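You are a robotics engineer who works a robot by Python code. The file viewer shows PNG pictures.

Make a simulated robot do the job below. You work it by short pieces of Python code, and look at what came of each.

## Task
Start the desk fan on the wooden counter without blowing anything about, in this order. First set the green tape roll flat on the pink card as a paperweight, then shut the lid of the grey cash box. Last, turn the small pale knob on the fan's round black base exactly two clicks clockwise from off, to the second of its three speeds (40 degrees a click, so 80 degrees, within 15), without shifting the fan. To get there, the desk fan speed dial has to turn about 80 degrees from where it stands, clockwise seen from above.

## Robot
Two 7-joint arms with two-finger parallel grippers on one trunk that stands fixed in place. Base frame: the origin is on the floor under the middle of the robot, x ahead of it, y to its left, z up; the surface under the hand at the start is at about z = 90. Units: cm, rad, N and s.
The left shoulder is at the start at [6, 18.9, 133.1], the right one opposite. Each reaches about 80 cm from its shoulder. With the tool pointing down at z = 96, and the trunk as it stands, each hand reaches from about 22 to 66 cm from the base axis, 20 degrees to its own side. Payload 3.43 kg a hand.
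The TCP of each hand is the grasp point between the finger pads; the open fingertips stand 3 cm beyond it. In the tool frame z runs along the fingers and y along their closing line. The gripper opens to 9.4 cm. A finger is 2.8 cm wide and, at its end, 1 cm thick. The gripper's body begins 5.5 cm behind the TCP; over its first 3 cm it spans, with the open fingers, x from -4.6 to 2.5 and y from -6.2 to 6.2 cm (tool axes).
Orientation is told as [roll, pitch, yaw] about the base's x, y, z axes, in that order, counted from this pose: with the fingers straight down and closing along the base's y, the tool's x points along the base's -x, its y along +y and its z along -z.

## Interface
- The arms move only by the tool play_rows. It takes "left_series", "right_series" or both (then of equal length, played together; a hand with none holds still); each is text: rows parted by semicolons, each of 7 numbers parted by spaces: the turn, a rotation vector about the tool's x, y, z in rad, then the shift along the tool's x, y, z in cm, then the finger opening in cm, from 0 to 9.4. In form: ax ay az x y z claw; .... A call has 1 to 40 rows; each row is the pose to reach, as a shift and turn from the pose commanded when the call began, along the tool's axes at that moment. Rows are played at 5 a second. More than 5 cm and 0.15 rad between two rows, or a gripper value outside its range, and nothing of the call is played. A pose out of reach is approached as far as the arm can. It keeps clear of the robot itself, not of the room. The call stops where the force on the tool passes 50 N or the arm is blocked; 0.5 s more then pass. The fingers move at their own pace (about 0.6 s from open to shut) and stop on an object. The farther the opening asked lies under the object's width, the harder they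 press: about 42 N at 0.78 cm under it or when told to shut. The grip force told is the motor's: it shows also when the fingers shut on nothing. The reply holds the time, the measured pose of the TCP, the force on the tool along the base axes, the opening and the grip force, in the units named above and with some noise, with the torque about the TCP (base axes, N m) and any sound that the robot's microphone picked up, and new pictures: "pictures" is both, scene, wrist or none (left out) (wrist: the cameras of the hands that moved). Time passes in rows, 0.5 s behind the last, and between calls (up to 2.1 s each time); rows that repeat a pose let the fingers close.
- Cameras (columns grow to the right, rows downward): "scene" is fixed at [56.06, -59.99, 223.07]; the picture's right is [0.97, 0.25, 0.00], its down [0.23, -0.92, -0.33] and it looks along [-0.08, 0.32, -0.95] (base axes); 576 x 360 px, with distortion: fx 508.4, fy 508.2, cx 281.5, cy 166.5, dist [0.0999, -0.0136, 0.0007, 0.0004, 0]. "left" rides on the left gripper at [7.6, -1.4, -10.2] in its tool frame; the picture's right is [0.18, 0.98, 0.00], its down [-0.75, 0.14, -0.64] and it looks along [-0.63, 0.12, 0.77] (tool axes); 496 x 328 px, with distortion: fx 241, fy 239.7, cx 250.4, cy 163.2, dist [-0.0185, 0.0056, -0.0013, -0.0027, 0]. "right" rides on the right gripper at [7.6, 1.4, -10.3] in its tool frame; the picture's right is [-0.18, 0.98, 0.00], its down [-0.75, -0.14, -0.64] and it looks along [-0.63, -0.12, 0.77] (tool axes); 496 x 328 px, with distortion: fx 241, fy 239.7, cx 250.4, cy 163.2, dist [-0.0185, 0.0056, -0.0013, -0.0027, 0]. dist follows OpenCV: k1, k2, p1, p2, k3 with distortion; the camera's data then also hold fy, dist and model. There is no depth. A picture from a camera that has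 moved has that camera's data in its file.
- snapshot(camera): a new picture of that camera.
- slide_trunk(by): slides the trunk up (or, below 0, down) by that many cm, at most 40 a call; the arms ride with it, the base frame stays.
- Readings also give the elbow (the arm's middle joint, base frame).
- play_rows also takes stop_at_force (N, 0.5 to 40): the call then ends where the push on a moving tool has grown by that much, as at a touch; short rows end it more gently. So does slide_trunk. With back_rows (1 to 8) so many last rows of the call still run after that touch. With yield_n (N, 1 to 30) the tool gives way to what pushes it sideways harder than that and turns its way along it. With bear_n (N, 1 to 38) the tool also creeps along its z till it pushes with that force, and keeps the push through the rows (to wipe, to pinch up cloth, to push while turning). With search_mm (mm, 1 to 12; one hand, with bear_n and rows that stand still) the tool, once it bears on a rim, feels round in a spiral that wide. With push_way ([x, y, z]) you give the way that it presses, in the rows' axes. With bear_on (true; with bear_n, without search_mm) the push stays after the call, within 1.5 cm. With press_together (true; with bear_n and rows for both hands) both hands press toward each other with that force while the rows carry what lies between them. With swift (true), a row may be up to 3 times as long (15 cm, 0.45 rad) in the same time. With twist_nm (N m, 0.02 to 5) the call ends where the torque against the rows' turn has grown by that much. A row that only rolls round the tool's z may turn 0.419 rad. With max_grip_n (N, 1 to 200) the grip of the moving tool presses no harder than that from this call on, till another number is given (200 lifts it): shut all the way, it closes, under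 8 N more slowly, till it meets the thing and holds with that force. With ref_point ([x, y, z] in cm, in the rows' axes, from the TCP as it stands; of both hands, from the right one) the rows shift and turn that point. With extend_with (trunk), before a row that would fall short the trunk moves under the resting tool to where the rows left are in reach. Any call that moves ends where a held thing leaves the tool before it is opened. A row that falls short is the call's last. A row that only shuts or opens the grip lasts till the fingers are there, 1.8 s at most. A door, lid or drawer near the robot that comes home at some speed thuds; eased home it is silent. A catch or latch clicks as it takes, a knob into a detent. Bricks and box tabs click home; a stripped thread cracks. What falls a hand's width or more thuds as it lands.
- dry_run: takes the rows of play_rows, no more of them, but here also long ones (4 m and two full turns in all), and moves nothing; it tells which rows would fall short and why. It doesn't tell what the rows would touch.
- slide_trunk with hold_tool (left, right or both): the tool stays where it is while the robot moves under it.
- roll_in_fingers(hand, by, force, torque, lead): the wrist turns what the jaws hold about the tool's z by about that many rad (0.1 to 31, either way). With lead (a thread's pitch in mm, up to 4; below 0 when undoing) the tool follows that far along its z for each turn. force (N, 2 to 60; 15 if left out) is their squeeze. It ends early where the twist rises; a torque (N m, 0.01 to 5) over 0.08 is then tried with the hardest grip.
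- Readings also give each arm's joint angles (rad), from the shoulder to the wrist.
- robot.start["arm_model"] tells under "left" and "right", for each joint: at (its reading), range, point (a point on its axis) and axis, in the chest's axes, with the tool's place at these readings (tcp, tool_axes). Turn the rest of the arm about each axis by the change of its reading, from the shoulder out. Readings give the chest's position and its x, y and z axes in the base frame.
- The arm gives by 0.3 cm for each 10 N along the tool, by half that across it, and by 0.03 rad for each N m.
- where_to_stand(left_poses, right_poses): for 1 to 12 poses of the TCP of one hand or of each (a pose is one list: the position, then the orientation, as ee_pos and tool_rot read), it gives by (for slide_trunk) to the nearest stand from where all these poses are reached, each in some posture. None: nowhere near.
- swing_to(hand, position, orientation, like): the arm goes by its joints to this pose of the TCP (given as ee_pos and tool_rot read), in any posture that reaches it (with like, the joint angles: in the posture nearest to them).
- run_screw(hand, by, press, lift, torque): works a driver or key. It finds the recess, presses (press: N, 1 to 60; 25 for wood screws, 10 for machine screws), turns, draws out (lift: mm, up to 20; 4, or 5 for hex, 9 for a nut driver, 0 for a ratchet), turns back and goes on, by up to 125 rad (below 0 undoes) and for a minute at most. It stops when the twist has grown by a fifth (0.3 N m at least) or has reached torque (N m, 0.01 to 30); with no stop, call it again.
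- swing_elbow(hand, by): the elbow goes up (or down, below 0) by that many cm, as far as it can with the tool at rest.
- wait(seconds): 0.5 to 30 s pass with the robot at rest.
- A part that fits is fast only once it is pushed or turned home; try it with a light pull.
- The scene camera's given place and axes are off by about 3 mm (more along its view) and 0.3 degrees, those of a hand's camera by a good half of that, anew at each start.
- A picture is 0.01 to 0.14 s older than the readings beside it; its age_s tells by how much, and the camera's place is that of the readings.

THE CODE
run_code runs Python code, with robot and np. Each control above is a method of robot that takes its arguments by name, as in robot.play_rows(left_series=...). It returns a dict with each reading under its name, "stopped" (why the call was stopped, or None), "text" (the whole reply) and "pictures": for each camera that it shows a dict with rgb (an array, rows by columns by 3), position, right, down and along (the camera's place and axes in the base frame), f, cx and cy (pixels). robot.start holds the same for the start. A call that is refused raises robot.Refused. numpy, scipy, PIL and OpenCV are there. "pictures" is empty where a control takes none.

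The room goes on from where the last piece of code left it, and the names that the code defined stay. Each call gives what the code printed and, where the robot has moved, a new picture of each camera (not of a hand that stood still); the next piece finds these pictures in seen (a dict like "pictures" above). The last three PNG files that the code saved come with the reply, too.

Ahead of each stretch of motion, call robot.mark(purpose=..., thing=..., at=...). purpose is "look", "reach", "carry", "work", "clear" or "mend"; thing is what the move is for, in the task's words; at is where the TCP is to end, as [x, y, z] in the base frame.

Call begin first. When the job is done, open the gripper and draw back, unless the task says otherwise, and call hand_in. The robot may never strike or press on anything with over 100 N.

Request:
begin()

```text
The code runs in /workdir/runs/start0.
time_s: 0.0
left_ee_pos: [34.71, 3.95, 126.5]
left_tool_rot: [0.001, -0.001, -0.001]
left_contact_force: [-0.2, -0.4, -0.8]
left_wrist_torque: [-0.02, 0.02, 0.01]
left_grip_width: 9.41
left_grasp_force: 0.1
left_joint angles: [-0.476, 0.152, 0.134, 2.039, 0.0, 0.817, 0.476]
left_elbow: [15.15, 14.31, 162.65]
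right_ee_pos: [31.69, -31.1, 131.27]
right_tool_rot: [-0.001, -0.001, -0.002]
right_contact_force: [-0.4, -0.4, -1.1]
right_wrist_torque: [-0.01, 0.01, -0.01]
right_grip_width: 9.39
right_grasp_force: 0.0
right_joint angles: [0.44, 0.045, -0.035, 2.182, 0.0, 0.948, -0.44]
right_elbow: [9.92, -20.71, 165.01]
trunk travel left (down, up): [-90.3, 8.7]
chest position: [0.11, -0.09, 133.07]
chest axes: [[1.0, 0.0, -0.0008], [0.0, 1.0, 0.0006], [0.0008, -0.0006, 1.0]]
at 0 s; pictures: scene, right, left
```

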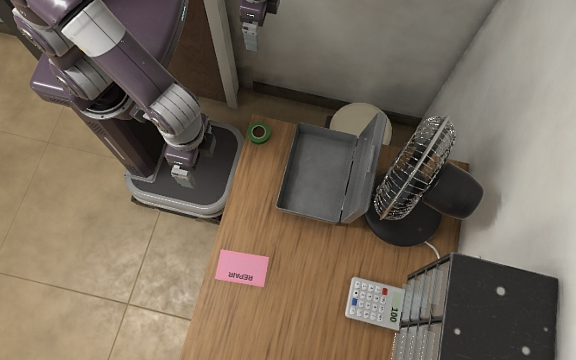

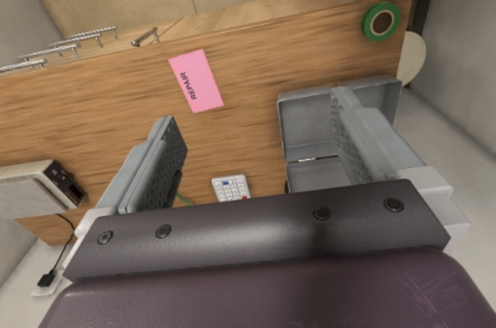

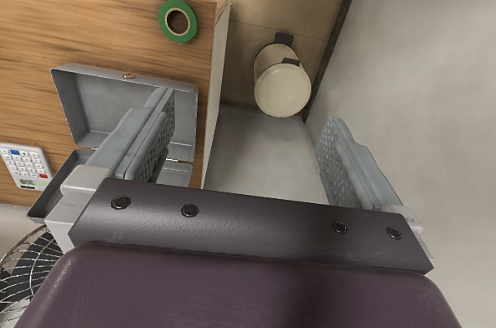

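```python
import cv2, json
from PIL import Image
S=robot.start
print(S.keys())
for k,p in S['pictures'].items():
    print(k,{a:(b if a!='rgb' else b.shape) for a,b in p.items()})
print(S['arm_model'])
def up(p,name,box=None,s=3):
    im=p['rgb'] if isinstance(p,dict) else p
    if box: im=im[box[1]:box[3],box[0]:box[2]]
    Image.fromarray(cv2.resize(im,None,fx=s,fy=s,interpolation=cv2.INTER_CUBIC)).save(name)
up(S['pictures']['scene'],'a.png',(200,80,576,360),4)
up(S['pictures']['left'],'b.png',None,3)
up(S['pictures']['right'],'c.png',None,3)
```

```text
dict_keys(['stopped', 'text', 'time_s', 'left_ee_pos', 'left_tool_rot', 'left_contact_force', 'left_wrist_torque', 'left_grip_width', 'left_grasp_force', 'left_joint angles', 'left_elbow', 'right_ee_pos', 'right_tool_rot', 'right_contact_force', 'right_wrist_torque', 'right_grip_width', 'right_grasp_force', 'right_joint angles', 'right_elbow', 'trunk travel left (down, up)', 'chest position', 'chest axes', 'pictures', 'arm_model'])
scene {'position': array([ 56.06, -59.99, 223.07]), 'right': array([0.9694, 0.2455, 0.    ]), 'down': array([ 0.2321, -0.9165, -0.3258]), 'along': array([-0.08  ,  0.3159, -0.9454]), 'f': 508.4, 'cx': 281.5, 'cy': 166.5, 'fy': 508.2, 'dist': array([ 0.0999, -0.0136,  0.0007,  0.0004,  0.    ]), 'model': 'radial', 'age_s': 0.106, 'rgb': (360, 576, 3)}
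right {'position': array([ 24.16, -29.55, 141.59]), 'right': array([1.842e-01, 9.829e-01, 8.000e-04]), 'down': array([ 0.755 , -0.1419,  0.6402]), 'along': array([ 0.6293, -0.1173, -0.7682]), 'f': 241.0, 'cx': 250.4, 'cy': 163.2, 'fy': 239.7, 'dist': array([-0.0185,  0.0056, -0.0013, -0.0027,  0.    ]), 'model': 'radial', 'age_s': 0.031, 'rgb': (328, 496, 3)}
left {'position': array([ 27.32,   2.56, 136.7 ]), 'right': array([-0.1849,  0.9827,  0.0019]), 'down': array([0.7534, 0.1405, 0.6425]), 'along': array([ 0.6311,  0.1202, -0.7664]), 'f': 241.0, 'cx': 250.4, 'cy': 163.2, 'fy': 239.7, 'dist': array([-0.0185,  0.0056, -0.0013, -0.0027,  0.    ]), 'model': 'radial', 'age_s': 0.02, 'rgb': (328, 496, 3)}
{'left': {'at': [-0.47647, 0.15167, 0.13369, 2.03907, 0.0, 0.81716, 0.47647], 'range': [[-2.25147, 2.25147], [-0.31416, 2.70526], [-0.45379, 1.65806], [0.03491, 2.56563], [-2.86234, 2.86234], [-2.00713, 0.95993], [-3.00197, 3.00197]], 'point': [[5.9, 18.96, -9.97], [5.89, 18.97, 0.03], [8.01, 17.88, 15.73], [14.93, 14.31, 29.99], [22.65, 10.33, 26.61], [34.58, 4.17, 14.04], [34.59, 4.16, 7.04]], 'axis': [[-0.0008, 0.0006, 1.0], [0.4587, 0.8886, -0.0002], [0.4587, 0.8886, -0.0002], [0.4587, 0.8886, -0.0002], [-0.6486, 0.3349, 0.6835], [0.4587, 0.8886, -0.0002], [-0.0009, 0.0006, 1.0]], 'slides': [False, False, False, False, False, False, False], 'tcp': [34.6, 4.15, -6.46], 'tool_axes': [[-1.0, 0.0, -0.0009], [0.0, 1.0, -0.0006], [0.0009, -0.0006, -1.0]]}, 'right': {'at': [0.44035, 0.0459, -0.03456, 2.18236, 0.0, 0.94806, -0.44035], 'range': [[-2.25147, 2.25147], [-0.31416, 2.70526], [-0.45379, 1.65806], [0.03491, 2.56563], [-2.86234, 2.86234], [-2.00713, 0.95993], [-3.00197, 3.00197]], 'point': [[5.9, -18.8, -9.94], [5.89, -18.8, 0.06], [6.54, -19.1, 15.92], [9.83, -20.64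, 31.76], [18.02, -24.5, 29.53], [31.54, -30.88, 18.82], [31.55, -30.88, 11.82]], 'axis': [[0.0008, -0.0006, -1.0], [0.4263, 0.9046, -0.0002], [0.4263, 0.9046, -0.0002], [0.4263, 0.9046, -0.0002], [0.7352, -0.3466, -0.5825], [0.4262, 0.9046, -0.0003], [0.0007, -0.0007, -1.0]], 'slides': [False, False, False, False, False, False, False], 'tcp': [31.56, -30.89, -1.68], 'tool_axes': [[-1.0, 0.0, -0.0007], [0.0, 1.0, -0.0007], [0.0007, -0.0007, -1.0]]}}
at 0 s; pictures: a.png, b.png, c.png
```

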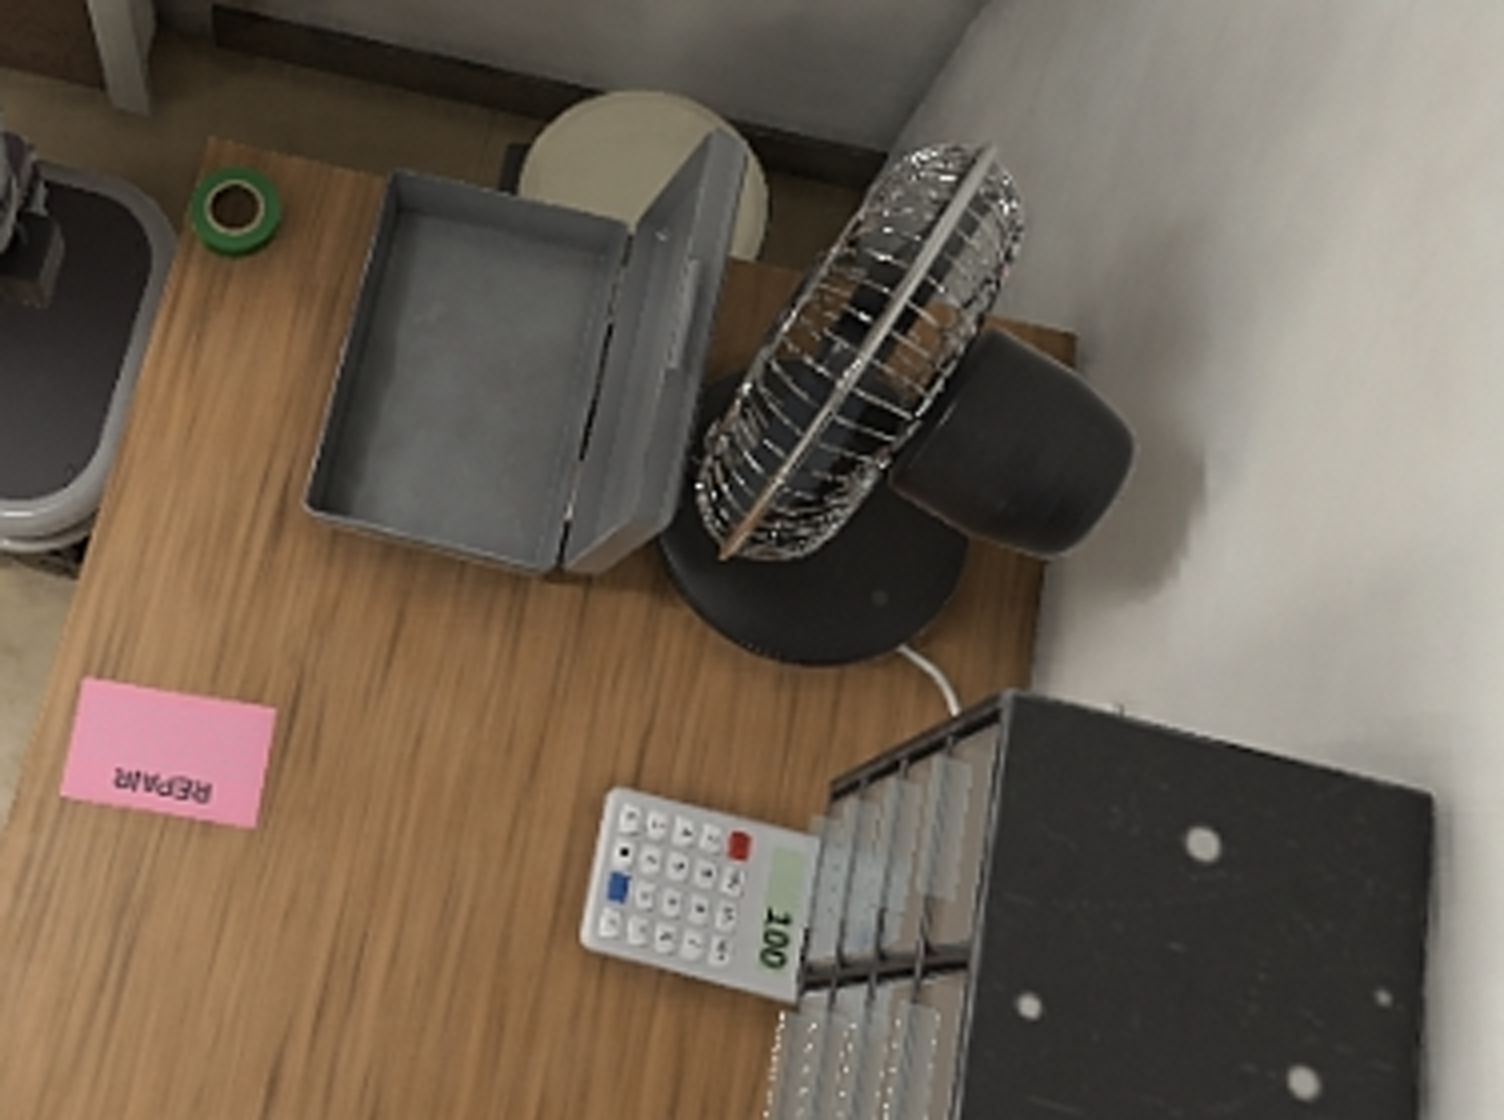

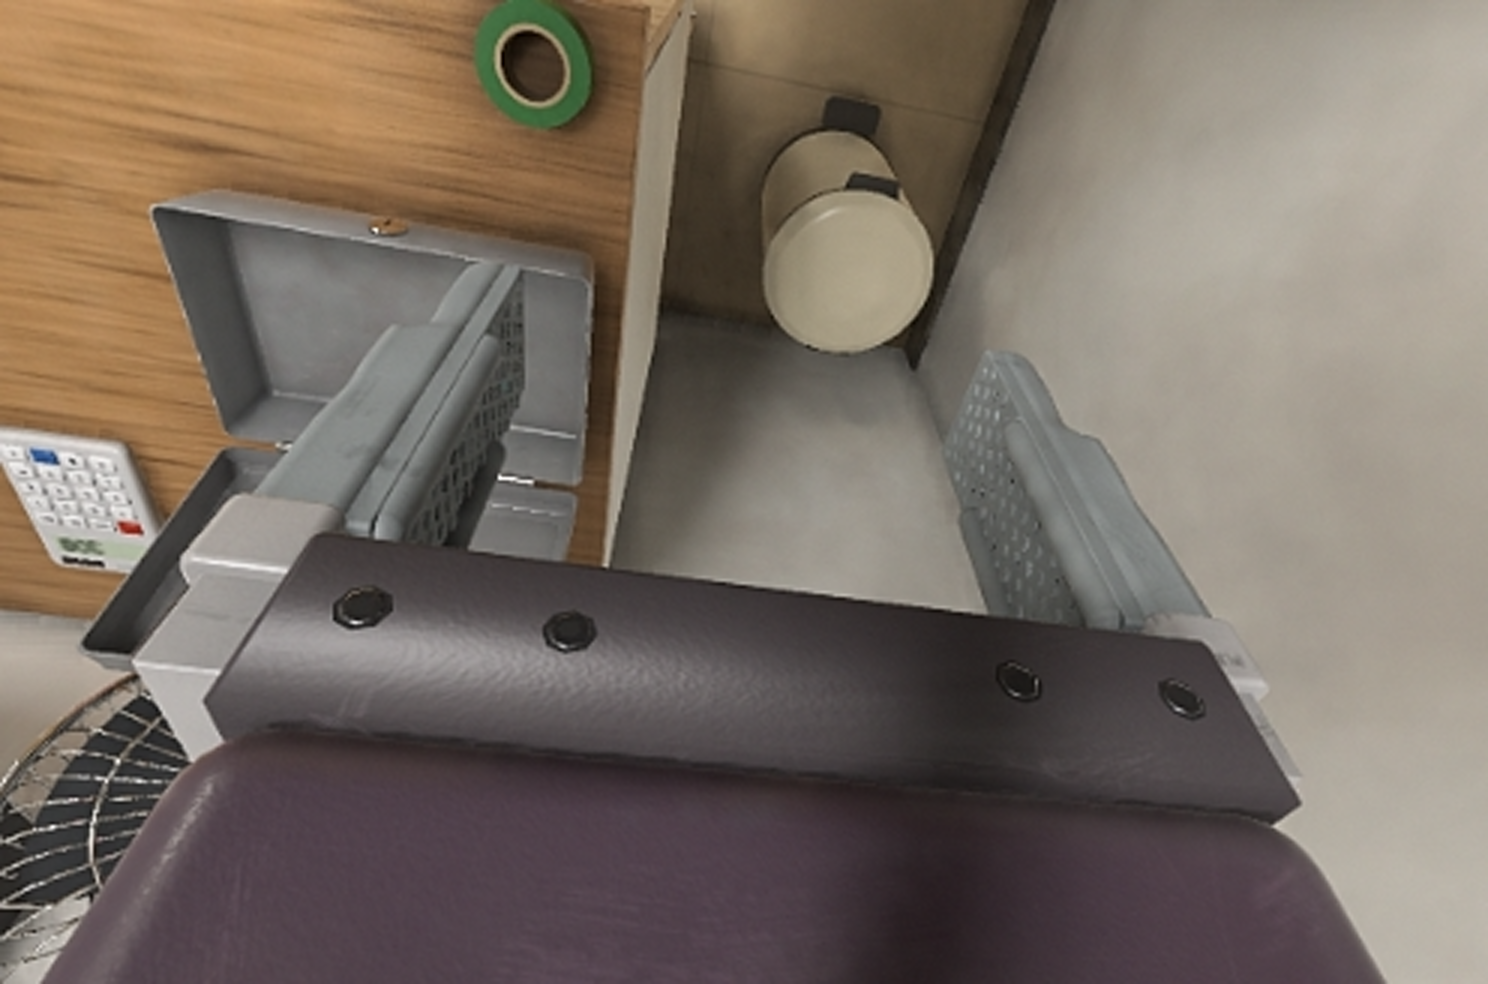

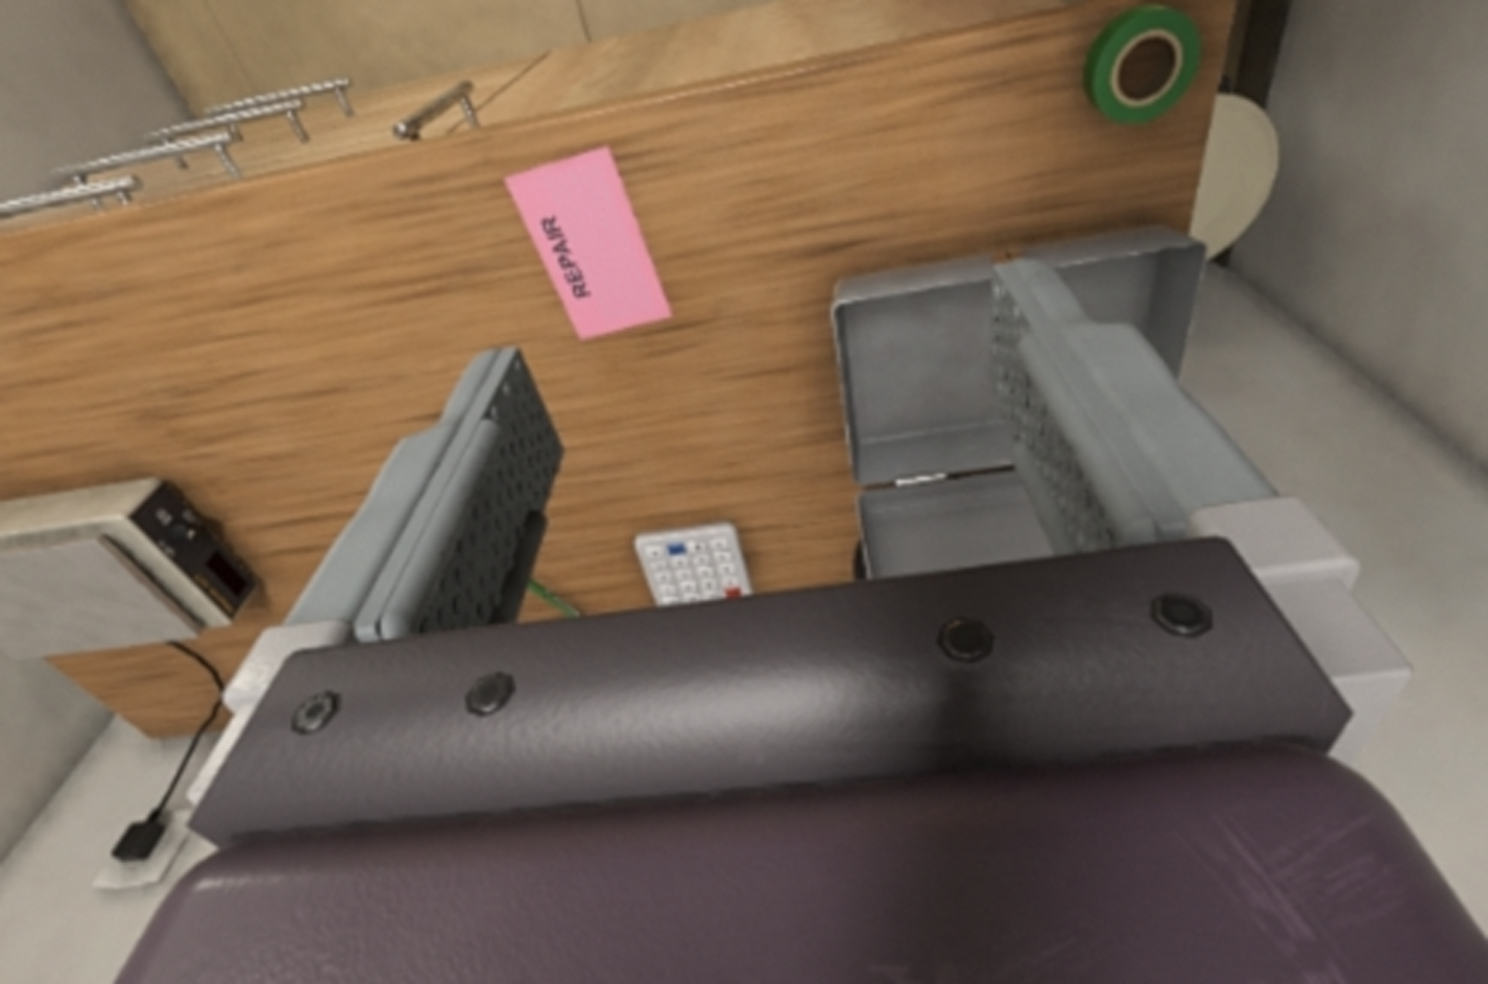

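```python
from scipy.spatial.transform import Rotation as Rot
np.set_printoptions(precision=2,suppress=True,linewidth=160)
def K(p): return np.array([[p['f'],0,p['cx']],[0,p.get('fy',p['f']),p['cy']],[0,0,1.]])
def ray(p,u,v):
    n=cv2.undistortPoints(np.array([[[u,v]]],float),K(p),np.array(p['dist'],float))[0,0]
    d=np.array(p['right'])*n[0]+np.array(p['down'])*n[1]+np.array(p['along'])
    return np.array(p['position'],float),d/np.linalg.norm(d)
def onz(p,u,v,z):
    o,d=ray(p,u,v); return o+d*(z-o[2])/d[2]
def proj(p,X):
    X=np.atleast_2d(np.array(X,float))-np.array(p['position'])
    R=np.array([p['right'],p['down'],p['along']])
    c=X@R.T
    return cv2.projectPoints(c,np.zeros(3),np.zeros(3),K(p),np.array(p['dist'],float))[0][:,0]
def tri(*obs):
    A=np.zeros((3,3));b=np.zeros(3);rs=[]
    for p,u,v in obs:
        o,d=ray(p,u,v);M=np.eye(3)-np.outer(d,d);A+=M;b+=M@o;rs.append((o,M))
    X=np.linalg.solve(A,b)
    return X,[round(float(np.linalg.norm(M@(X-o))),2) for o,M in rs]
P0=S['pictures'];sc,L0,R0=P0['scene'],P0['left'],P0['right']
def A_(x,y): return (sc,(x+.5)/4-.5+200,(y+.5)/4-.5+80)
def B_(x,y): return (L0,(x+.5)/3-.5,(y+.5)/3-.5)
def C_(x,y): return (R0,(x+.5)/3-.5,(y+.5)/3-.5)
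print('tape top',tri(A_(234,206),B_(531,65),C_(1146,67)))
for a,c in [((85,678),(609,146)),((276,709),(672,316)),((254,828),(582,340)),((61,795),(505,179))]:
    print('card',tri(A_(*a),C_(*c)), onz(*A_(*a),90))
print('box front -y top',tri(A_(306,510),B_(152,208),C_(835,304)))
print('box front +y top',tri(A_(394,172),B_(590,280),C_(1203,246)))
print('box back -y top',tri(A_(553,572),B_(226,435),C_(857,484)))
print('box back +y top',tri(A_(632,224),B_(582,484)))
print('lid tip -y',tri(A_(668,525),B_(82,645)))
print('calc blue',tri(A_(618,886),B_(44,456),C_(676,549)))
print('calc red',tri(A_(739,846),B_(130,527),C_(733,593)))
for a in [(210,138),(1077,333),(0,830)]: print('counter',onz(*A_(*a),90))
```

```text
tape top (array([36.32, -7.71, 92.42]), [0.22, 0.29, 0.09])
card (array([ 35.14, -41.4 ,  89.81]), [0.17, 0.17]) [ 35.05 -41.54  90.  ]
card (array([ 47.75, -40.35,  90.18]), [0.16, 0.16]) [ 47.66 -40.45  90.  ]
card (array([ 48.37, -47.88,  90.21]), [0.24, 0.24]) [ 48.21 -48.04  90.  ]
card (array([ 35.82, -48.96,  90.  ]), [0.15, 0.15]) [ 35.71 -49.06  90.  ]
box front -y top (array([ 46.83, -28.11,  95.17]), [0.34, 0.32, 0.2])
box front +y top (array([46.76, -3.73, 95.44]), [0.27, 0.21, 0.14])
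box back -y top (array([ 63.02, -28.19,  95.29]), [0.28, 0.14, 0.24])
box back +y top (array([63.11, -3.53, 95.19]), [0.09, 0.09])
lid tip -y (array([ 67.4 , -28.49, 111.04]), [0.52, 0.52])
calc blue (array([ 71.24, -45.85,  91.42]), [0.12, 0.15, 0.04])
calc red (array([ 78.  , -41.61,  91.77]), [0.13, 0.09, 0.04])
counter [32.73 -2.19 90.  ]
counter [94.28 -1.9  90.  ]
counter [ 32.59 -52.05  90.  ]
at 0 s; pictures: none, as the robot has not moved
```

```python
def avg(cam,n=6):
    ps=[robot.snapshot(camera=cam) for _ in range(n)]
    ps=[q['pictures'][cam] if 'pictures' in q else q for q in ps]
    p=dict(ps[-1]); p['rgb']=np.mean([q['rgb'].astype(float) for q in ps],0).round().astype(np.uint8)
    for k in ['position','right','down','along']: p[k]=np.mean([q[k] for q in ps],0)
    return p
def crop(p,box,s):
    return cv2.resize(p['rgb'][box[1]:box[3],box[0]:box[2]],None,fx=s,fy=s,interpolation=cv2.INTER_CUBIC)
def draw(im,p,box,s,pts,col=(255,0,0),line=True,closed=False):
    uv=(proj(p,pts)+.5-np.array(box[:2]))*s-.5
    if line: cv2.polylines(im,[np.round(uv*16).astype(np.int32)],closed,col,1,cv2.LINE_AA,4)
    else:
        for q in uv: cv2.circle(im,tuple(int(v) for v in np.round(q)),2,col,-1)
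def circ(c,r,z,n=48):
    t=np.linspace(0,2*np.pi,n); return np.c_[c[0]+r*np.cos(t),c[1]+r*np.sin(t),np.full(n,z)]
ims=[]
for p,box,s in [(sc,(240,112,280,152),12),(L0,(148,0,208,60),8),(R0,(350,0,410,60),8)]:
    im=crop(p,box,s)
    draw(im,p,box,s,circ((36.32,-7.71),3.1,92.2));draw(im,p,box,s,circ((36.32,-7.71),3.1,90),(0,0,255))
    ims.append(im)
Image.fromarray(np.hstack(ims)).save('a.png')
sc1=avg('scene')
im=crop(sc1,(330,100,500,260),8)
im=(255*(im/255.)**0.6).astype(np.uint8)
Image.fromarray(im).save('b.png')
```

```text
at 0 s; pictures: a.png, b.png
```

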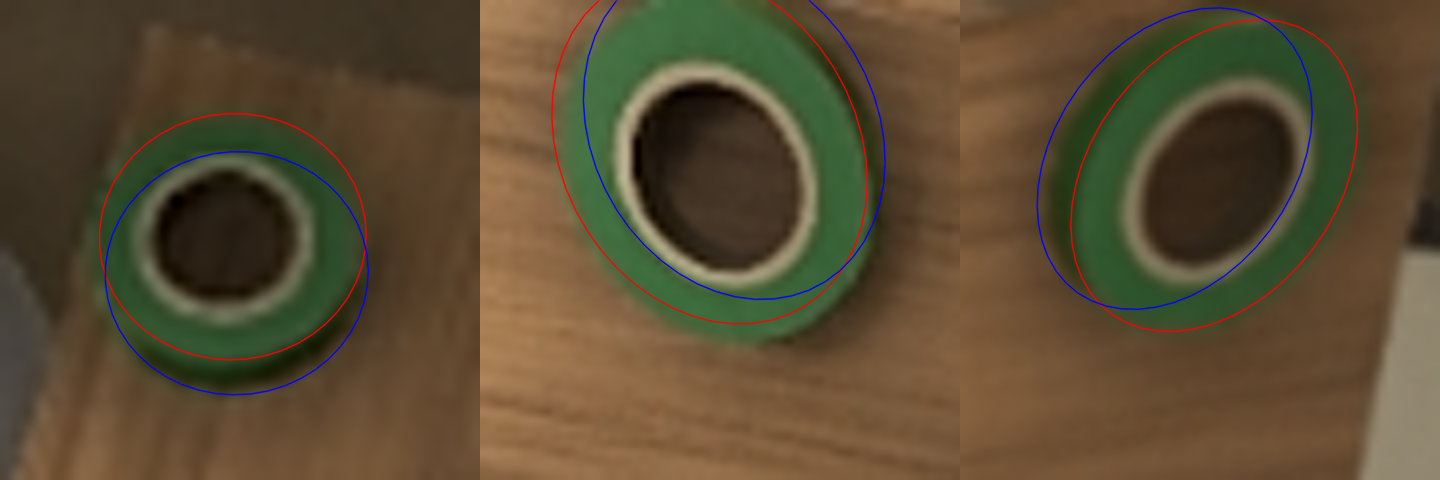

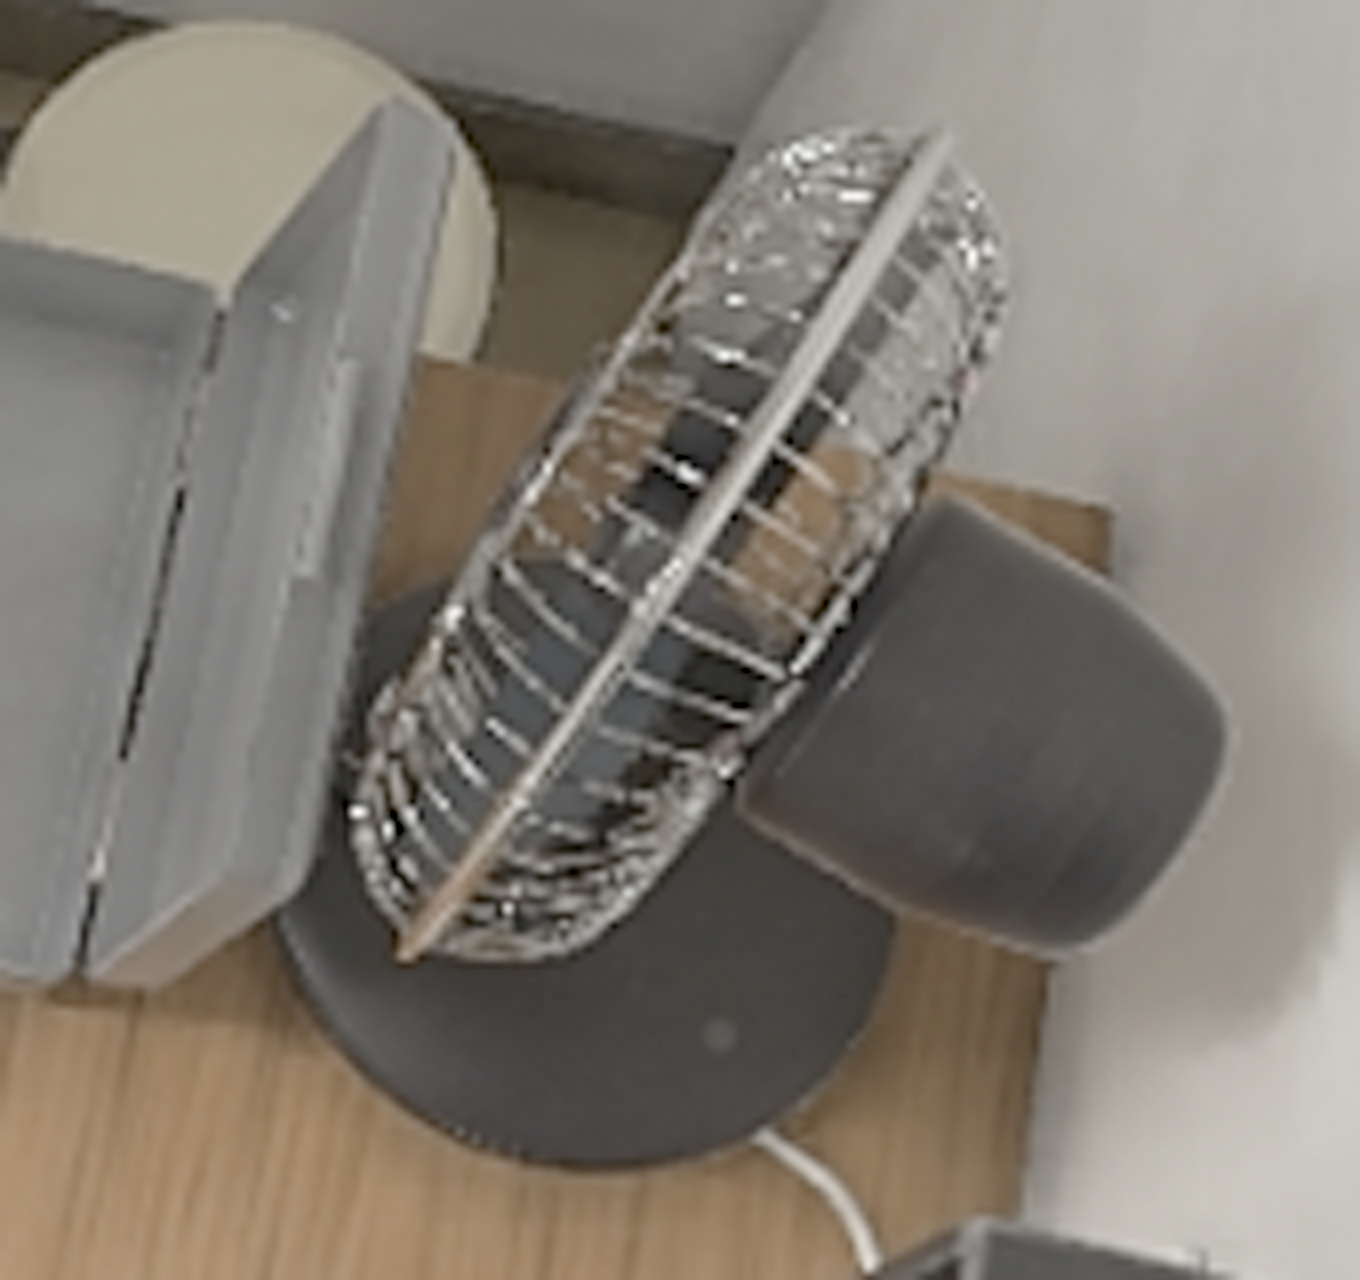

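```python
from scipy.spatial.transform import Slerp
from scipy.interpolate import CubicSpline, PchipInterpolator
RD=np.diag([-1.,1,-1])
def Rm(rpy): return Rot.from_euler('xyz',rpy).as_matrix()@RD
def rpy(R): return Rot.from_matrix(R@RD).as_euler('xyz')
cmd={h:[np.array(S[h+'_ee_pos'],float),Rm(S[h+'_tool_rot']),9.4] for h in('left','right')}
last=S
def rows(h,poses):
    p0,R0_,_=cmd[h];out=[]
    for p,R,g in poses:
        rv=Rot.from_matrix(R0_.T@R).as_rotvec();d=R0_.T@(np.array(p)-p0)
        out.append(' '.join('%.4f'%v for v in [*rv,*d,g]))
    return '; '.join(out)
def path(h,wps,vmax=4.0,wmax=0.12,nmin=3,start=None):
    W=[tuple(start or cmd[h])]+[(np.array(p,float),R,g) for p,R,g in wps]
    seg=[max(np.linalg.norm(b[0]-a[0])/vmax,Rot.from_matrix(a[1].T@b[1]).magnitude()/wmax,1e-3) for a,b in zip(W,W[1:])]
    s=np.r_[0,np.cumsum(seg)]
    fp=PchipInterpolator(s,np.array([w[0] for w in W]));fr=Slerp(s,Rot.from_matrix([w[1] for w in W]))
    n=max(nmin,int(np.ceil(s[-1]))+3)
    while True:
        v=np.minimum(1,np.minimum(np.arange(n)+.7,n-np.arange(n)-.3)/3.);u=np.minimum(np.cumsum(v)/v.sum()*s[-1],s[-1])
        out=[(fp(x),fr(x).as_matrix(),float(np.interp(x,s,[w[2] for w in W]))) for x in u]
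        Q=[W[0]]+out
        if all(np.linalg.norm(b[0]-a[0])<4.9 and Rot.from_matrix(a[1].T@b[1]).magnitude()<.148 for a,b in zip(Q,Q[1:])): return out
        n+=1
def show(r,h):
    print('t',r['time_s'],'stopped',r['stopped'])
    for k in ['ee_pos','tool_rot','contact_force','wrist_torque','grip_width','grasp_force','joint angles','elbow']: print(' ',k,r.get(h+'_'+k))
    for k in r:
        if k not in S: print(' ',k,r[k])
    print('  chest',r.get('chest position'))
def play(h,poses,**kw):
    global last
    r=robot.play_rows(**{h+'_series':rows(h,poses)},**kw);last=r
    if r['stopped']: cmd[h]=[np.array(r[h+'_ee_pos'],float),Rm(r[h+'_tool_rot']),poses[-1][2]]
    else: cmd[h]=[np.array(poses[-1][0],float),poses[-1][1],poses[-1][2]]
    show(r,h);print('  cmd',cmd[h][0],np.round(rpy(cmd[h][1]),3).tolist());return r
def dry(h,poses):
    r=robot.dry_run(**{h+'_series':rows(h,poses)});print(r['text']);return r
pp=path('right',[((35.5,-14,111),RD,9.4),((36.4,-7.7,99.5),RD,9.4)])
print(len(pp));dry('right',pp+[((36.4,-7.7,96),RD,9.4),((36.4,-7.7,93.3),RD,9.4)])
def D_(x,y): return (sc,(x+.5)/8-.5+330,(y+.5)/8-.5+100)
for q in [(600,1171),(893,920),(275,915),(400,1090),(800,1100),(380,607)]: print('base',onz(*D_(*q),91))
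for z in (112,116,120,124):
    print(z,onz(*D_(400,962),z),onz(*D_(940,130),z),onz(*D_(545,465),z),onz(*D_(1160,860),z))
for q in [(392,98),(222,880),(300,885),(455,140),(340,360),(295,575),(360,365),(315,578)]: print('lid',q,onz(*D_(*q),111))
```

```text
13
every row is in reach
base [ 81.07 -29.12  91.  ]
base [ 88.93 -18.51  91.  ]
base [ 69.35 -23.4   91.  ]
base [ 74.39 -28.13  91.  ]
base [ 86.9  -25.21  91.  ]
base [ 70.72 -11.97  91.  ]
112 [ 70.83 -29.67 112.  ] [ 81.51  -0.95 112.  ] [ 72.17 -14.19 112.  ] [ 90.49 -21.58 112.  ]
116 [ 70.3  -30.76 116.  ] [ 80.59  -3.08 116.  ] [ 71.59 -15.84 116.  ] [ 89.25 -22.97 116.  ]
120 [ 69.77 -31.85 120.  ] [ 79.67  -5.21 120.  ] [ 71.01 -17.49 120.  ] [ 88.01 -24.35 120.  ]
124 [ 69.23 -32.94 124.  ] [ 78.76  -7.33 124.  ] [ 70.43 -19.14 124.  ] [ 86.77 -25.73 124.  ]
lid (392, 98) [ 65.82  -3.28 111.  ]
lid (222, 880) [ 65.7  -28.31 111.  ]
lid (300, 885) [ 67.85 -27.91 111.  ]
lid (455, 140) [ 67.9   -4.19 111.  ]
lid (340, 360) [ 65.94 -11.99 111.  ]
lid (295, 575) [ 65.95 -18.88 111.  ]
lid (360, 365) [ 66.54 -12.   111.  ]
lid (315, 578) [ 66.53 -18.83 111.  ]
at 0 s; pictures: scene
```

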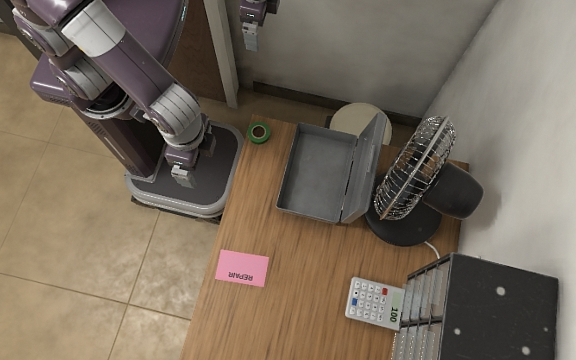

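```python
robot.mark(purpose='reach',thing='green tape roll',at=[36.4,-7.7,93.3])
r=play('right',pp)
R1=avg('right',4)
box=(0,0,496,328);im=crop(R1,box,3)
draw(im,R1,box,3,circ((36.4,-7.7),3.1,91.9));draw(im,R1,box,3,circ((36.4,-7.7),3.1,90),(0,0,255))
Image.fromarray(im).save('a.png')
```

```text
t 3.5 stopped None
  ee_pos [36.23, -7.71, 99.68]
  tool_rot [-0.001, 0.001, -0.002]
  contact_force [0.3, -0.2, 0.4]
  wrist_torque [0.0, 0.01, 0.0]
  grip_width 9.39
  grasp_force 0.1
  joint angles [-0.356, 0.794, 0.387, 1.908, 0.017, 0.054, 0.339]
  elbow [31.72, -9.29, 146.9]
  right joints allow a turn about the tool's z of [5.411, -6.109]
  chest [0.32, 0.01, 132.96]
  cmd [36.4 -7.7 99.5] [0.0, 0.0, 0.0]
at 4 s; pictures: scene, right, a.png
```

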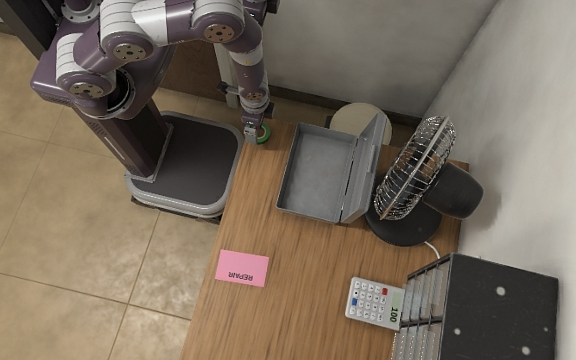

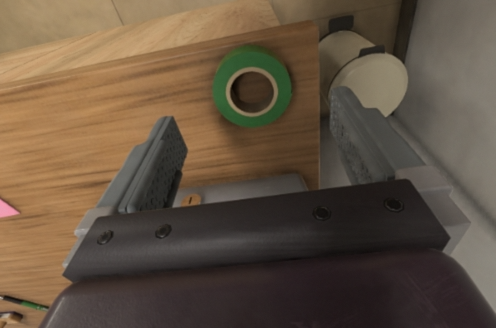

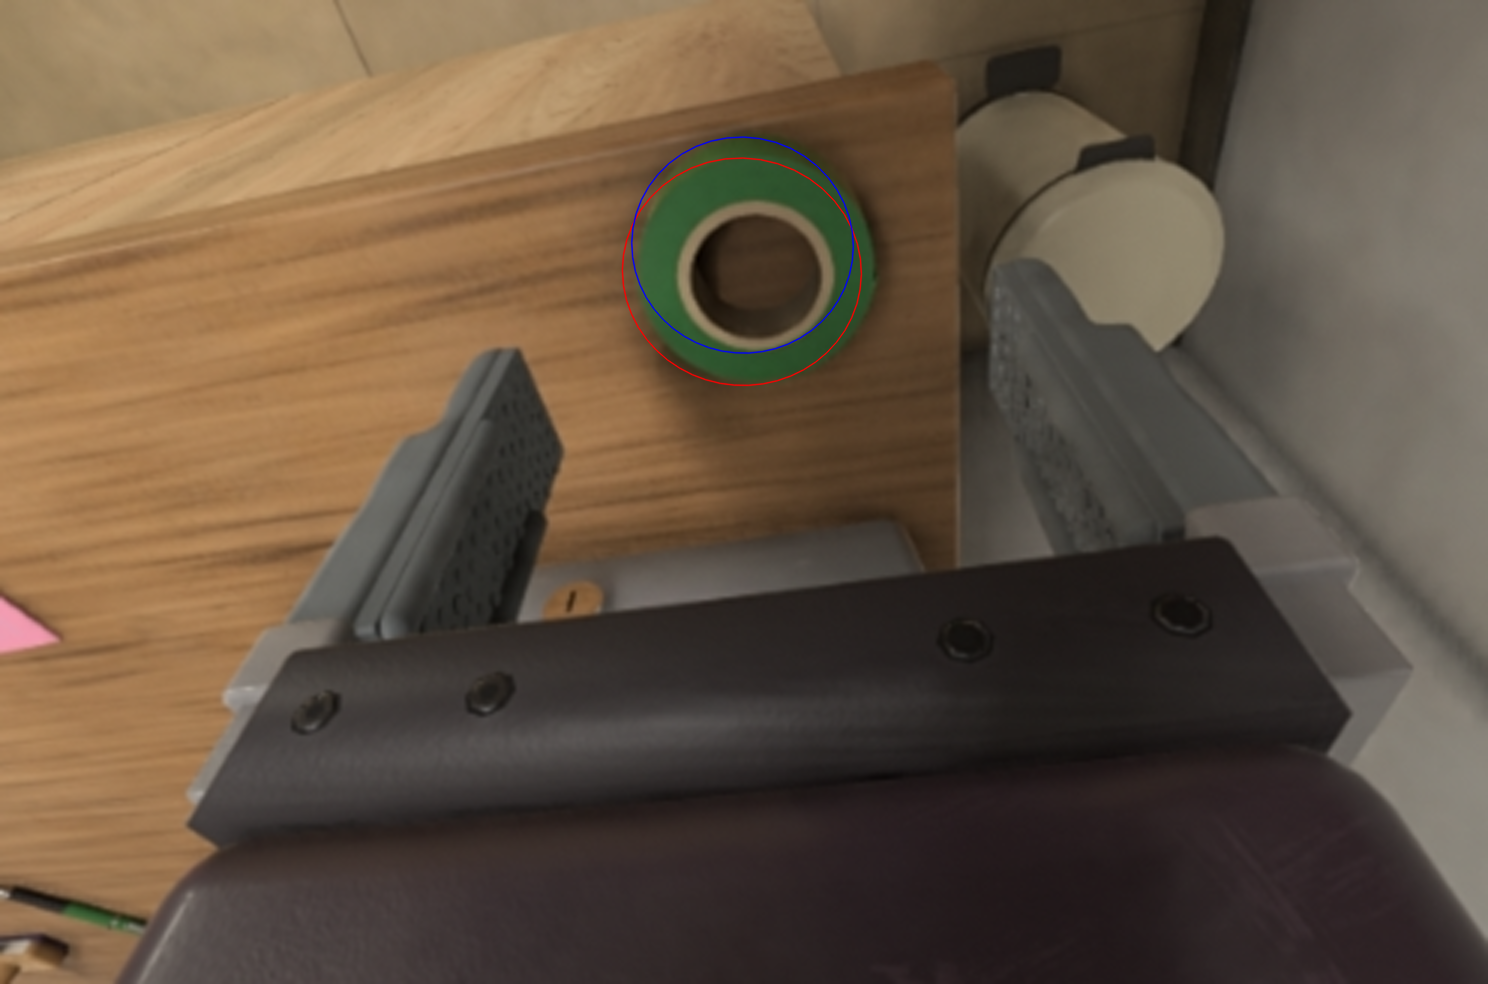

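```python
print(onz(R1,756/3-.33,275/3-.33,91.9))
pp=path('right',[((36.45,-7.45,93.4),RD,8.6)],vmax=2.5)
pp+=[(pp[-1][0],RD,0.0)]*2
r=play('right',pp,max_grip_n=20)
```

```text
[36.25 -7.29 91.9 ]
t 7.1 stopped None
  ee_pos [36.35, -7.08, 93.42]
  tool_rot [-0.001, 0.005, 0.002]
  contact_force [-0.9, -0.7, 1.0]
  wrist_torque [-0.01, 0.0, 0.02]
  grip_width 5.96
  grasp_force 20.3
  joint angles [-0.37, 0.918, 0.536, 1.679, 0.045, 0.012, 0.326]
  elbow [32.81, -8.6, 140.68]
  left_mean force [-0.05, 0.03, 0.38]
  right_mean force [0.1, -0.16, 1.4]
  right joints allow a turn about the tool's z of [5.411, -6.109]
  chest [0.34, 0.01, 132.91]
  cmd [36.45 -7.45 93.4 ] [0.0, 0.0, 0.0]
at 7 s; pictures: scene, right
```

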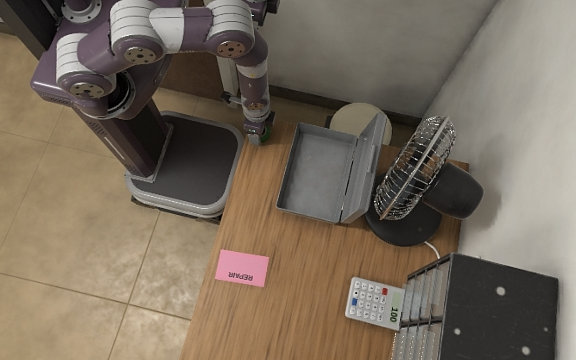

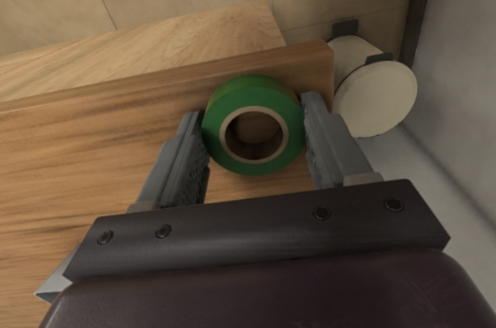

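```python
robot.mark(purpose='carry',thing='green tape roll',at=[41.75,-44.65,93.45])
pp=path('right',[((36.5,-9,98.5),RD,0),((38,-27,101),RD,0),((41.4,-43,99),RD,0),((41.75,-44.75,94.8),RD,0)])
r=play('right',pp)
```

```text
t 11.1 stopped None
  ee_pos [41.54, -44.74, 94.74]
  tool_rot [0.0, 0.001, 0.002]
  contact_force [-0.7, 1.0, -0.9]
  wrist_torque [0.01, -0.05, 0.01]
  grip_width 5.96
  grasp_force 20.3
  joint angles [0.628, 1.094, 0.337, 1.323, 0.002, 0.389, -0.632]
  elbow [30.58, -36.69, 139.15]
  right joints allow a turn about the tool's z of [3.491, -2.269]
  chest [0.19, -0.16, 132.94]
  cmd [ 41.75 -44.75  94.8 ] [0.0, 0.0, 0.0]
at 11 s; pictures: scene, right
```

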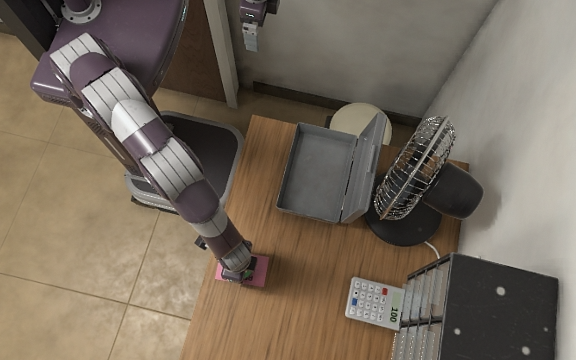

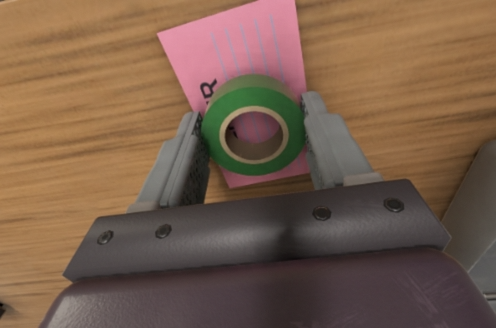

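```python
p=seen['right']
cs=[onz(p,*q,90) for q in [(157,32),(229,187),(311,172)]]
print(cs,(cs[0]+cs[2])/2)
pp=[((41.75,-44.7,z),RD,0) for z in (94.3,93.9,93.6,93.4,93.25)]
r=play('right',pp,stop_at_force=3)
```

```text
[array([ 35.81, -48.83,  90.  ]), array([ 48.6 , -47.82,  90.  ]), array([ 48.14, -40.6 ,  90.  ])] [ 41.97 -44.71  90.  ]
t 12.6 stopped stopped in row 5 (right hand): the force on the tool changed by as much as was asked; the commanded pose now lies on the row's line, as far along as the tool got
  ee_pos [41.67, -44.63, 93.7]
  tool_rot [0.0, 0.001, 0.002]
  contact_force [0.2, 0.0, 1.4]
  wrist_torque [-0.04, 0.02, 0.02]
  grip_width 5.96
  grasp_force 19.9
  joint angles [0.623, 1.126, 0.335, 1.299, -0.002, 0.382, -0.621]
  elbow [30.85, -36.66, 138.05]
  right joints allow a turn about the tool's z of [3.491, -2.269]
  stopped in row 5 (right hand) the force on the tool changed by as much as was asked; the commanded pose now lies on the row's line, as far along as the tool got
  chest [0.17, -0.15, 132.94]
  cmd [ 41.67 -44.63  93.7 ] [-0.0, 0.001, 0.002]
at 13 s; pictures: scene, right
```

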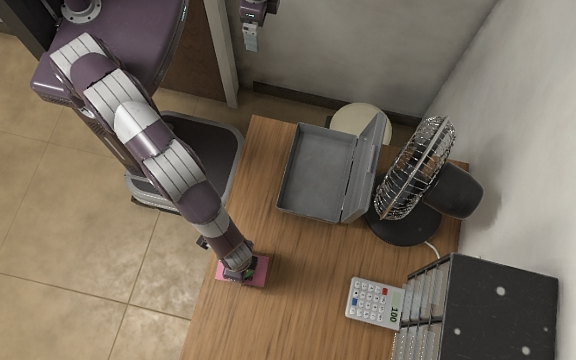

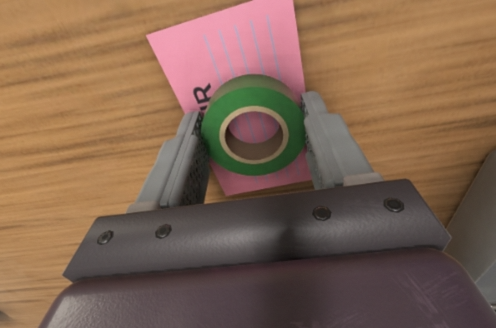

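```python
robot.mark(purpose='clear',thing='green tape roll',at=[41.8,-44.5,101])
p0=cmd['right'][0].copy()
pp=[(p0,RD,8.2)]+path('right',[((41.8,-44.5,101),RD,8.2)],start=(p0,RD,8.2),vmax=3.5)
r=play('right',pp)
def Rl(th):
    t=np.radians(th);return np.array([[0,1,0],[np.sin(t),0,np.cos(t)],[np.cos(t),0,-np.sin(t)]]).T
pp=path('right',[((47,-33,114),Rot.from_rotvec(Rot.from_matrix(Rl(52)@RD).as_rotvec()*.45).as_matrix()@RD,6.5),((59.5,-15.6,119.5),Rl(52),5.0)])
print(len(pp));dry('right',pp+[((65,-15.6,113),Rl(55),4),((55,-15.6,112),Rl(55),4),((44,-15.6,98),Rl(40),4)])
for a in [(213,50),(880,185)]: print('wall',onz(*A_(*a),0))
```

```text
t 14.3 stopped None
  ee_pos [42.04, -44.39, 101.02]
  tool_rot [0.0, 0.002, 0.002]
  contact_force [-0.3, 0.1, -0.7]
  wrist_torque [0.0, 0.01, 0.01]
  grip_width 8.17
  grasp_force 0.1
  joint angles [0.616, 0.918, 0.33, 1.433, 0.0, 0.461, -0.618]
  elbow [29.38, -35.57, 144.56]
  right joints allow a turn about the tool's z of [3.491, -2.269]
  chest [0.18, -0.15, 132.94]
  cmd [ 41.8 -44.5 101. ] [0.0, 0.0, 0.0]
17
every row is in reach
wall [14.23 48.33  0.  ]
wall [95.57 50.34  0.  ]
at 14 s; pictures: scene, right
```

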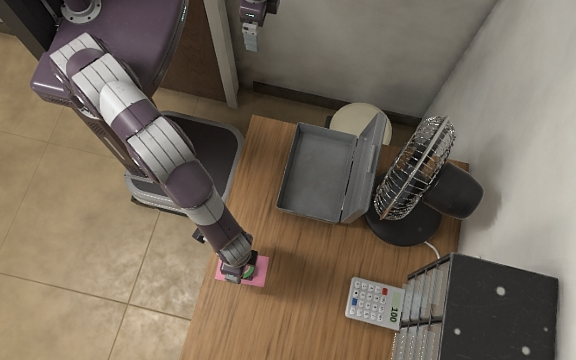

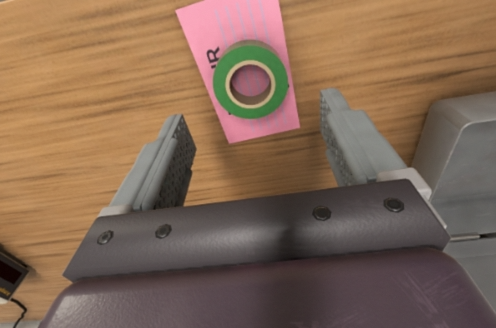

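```python
robot.mark(purpose='reach',thing='lid of the grey cash box',at=[65,-15.6,113.5])
r=play('right',pp)
R2=avg('right',5);sc2=avg('scene',4)
up(R2,'a.png',None,3);up(sc2,'b.png',(280,70,480,250),6)
```

```text
t 18.8 stopped None
  ee_pos [59.58, -15.42, 119.47]
  tool_rot [0.658, 0.005, -1.566]
  contact_force [-0.6, 0.0, 0.7]
  wrist_torque [-0.05, -0.01, 0.0]
  grip_width 5.16
  grasp_force 0.1
  joint angles [-0.08, 0.539, 0.251, 1.702, 1.314, -0.045, 0.318]
  elbow [27.62, -17.0, 155.18]
  right joints allow a turn about the tool's z of [4.189, -3.84]
  chest [0.26, -0.09, 133.04]
  cmd [ 59.5 -15.6 119.5] [0.663, 0.0, -1.571]
at 19 s; pictures: scene, right, a.png, b.png
```

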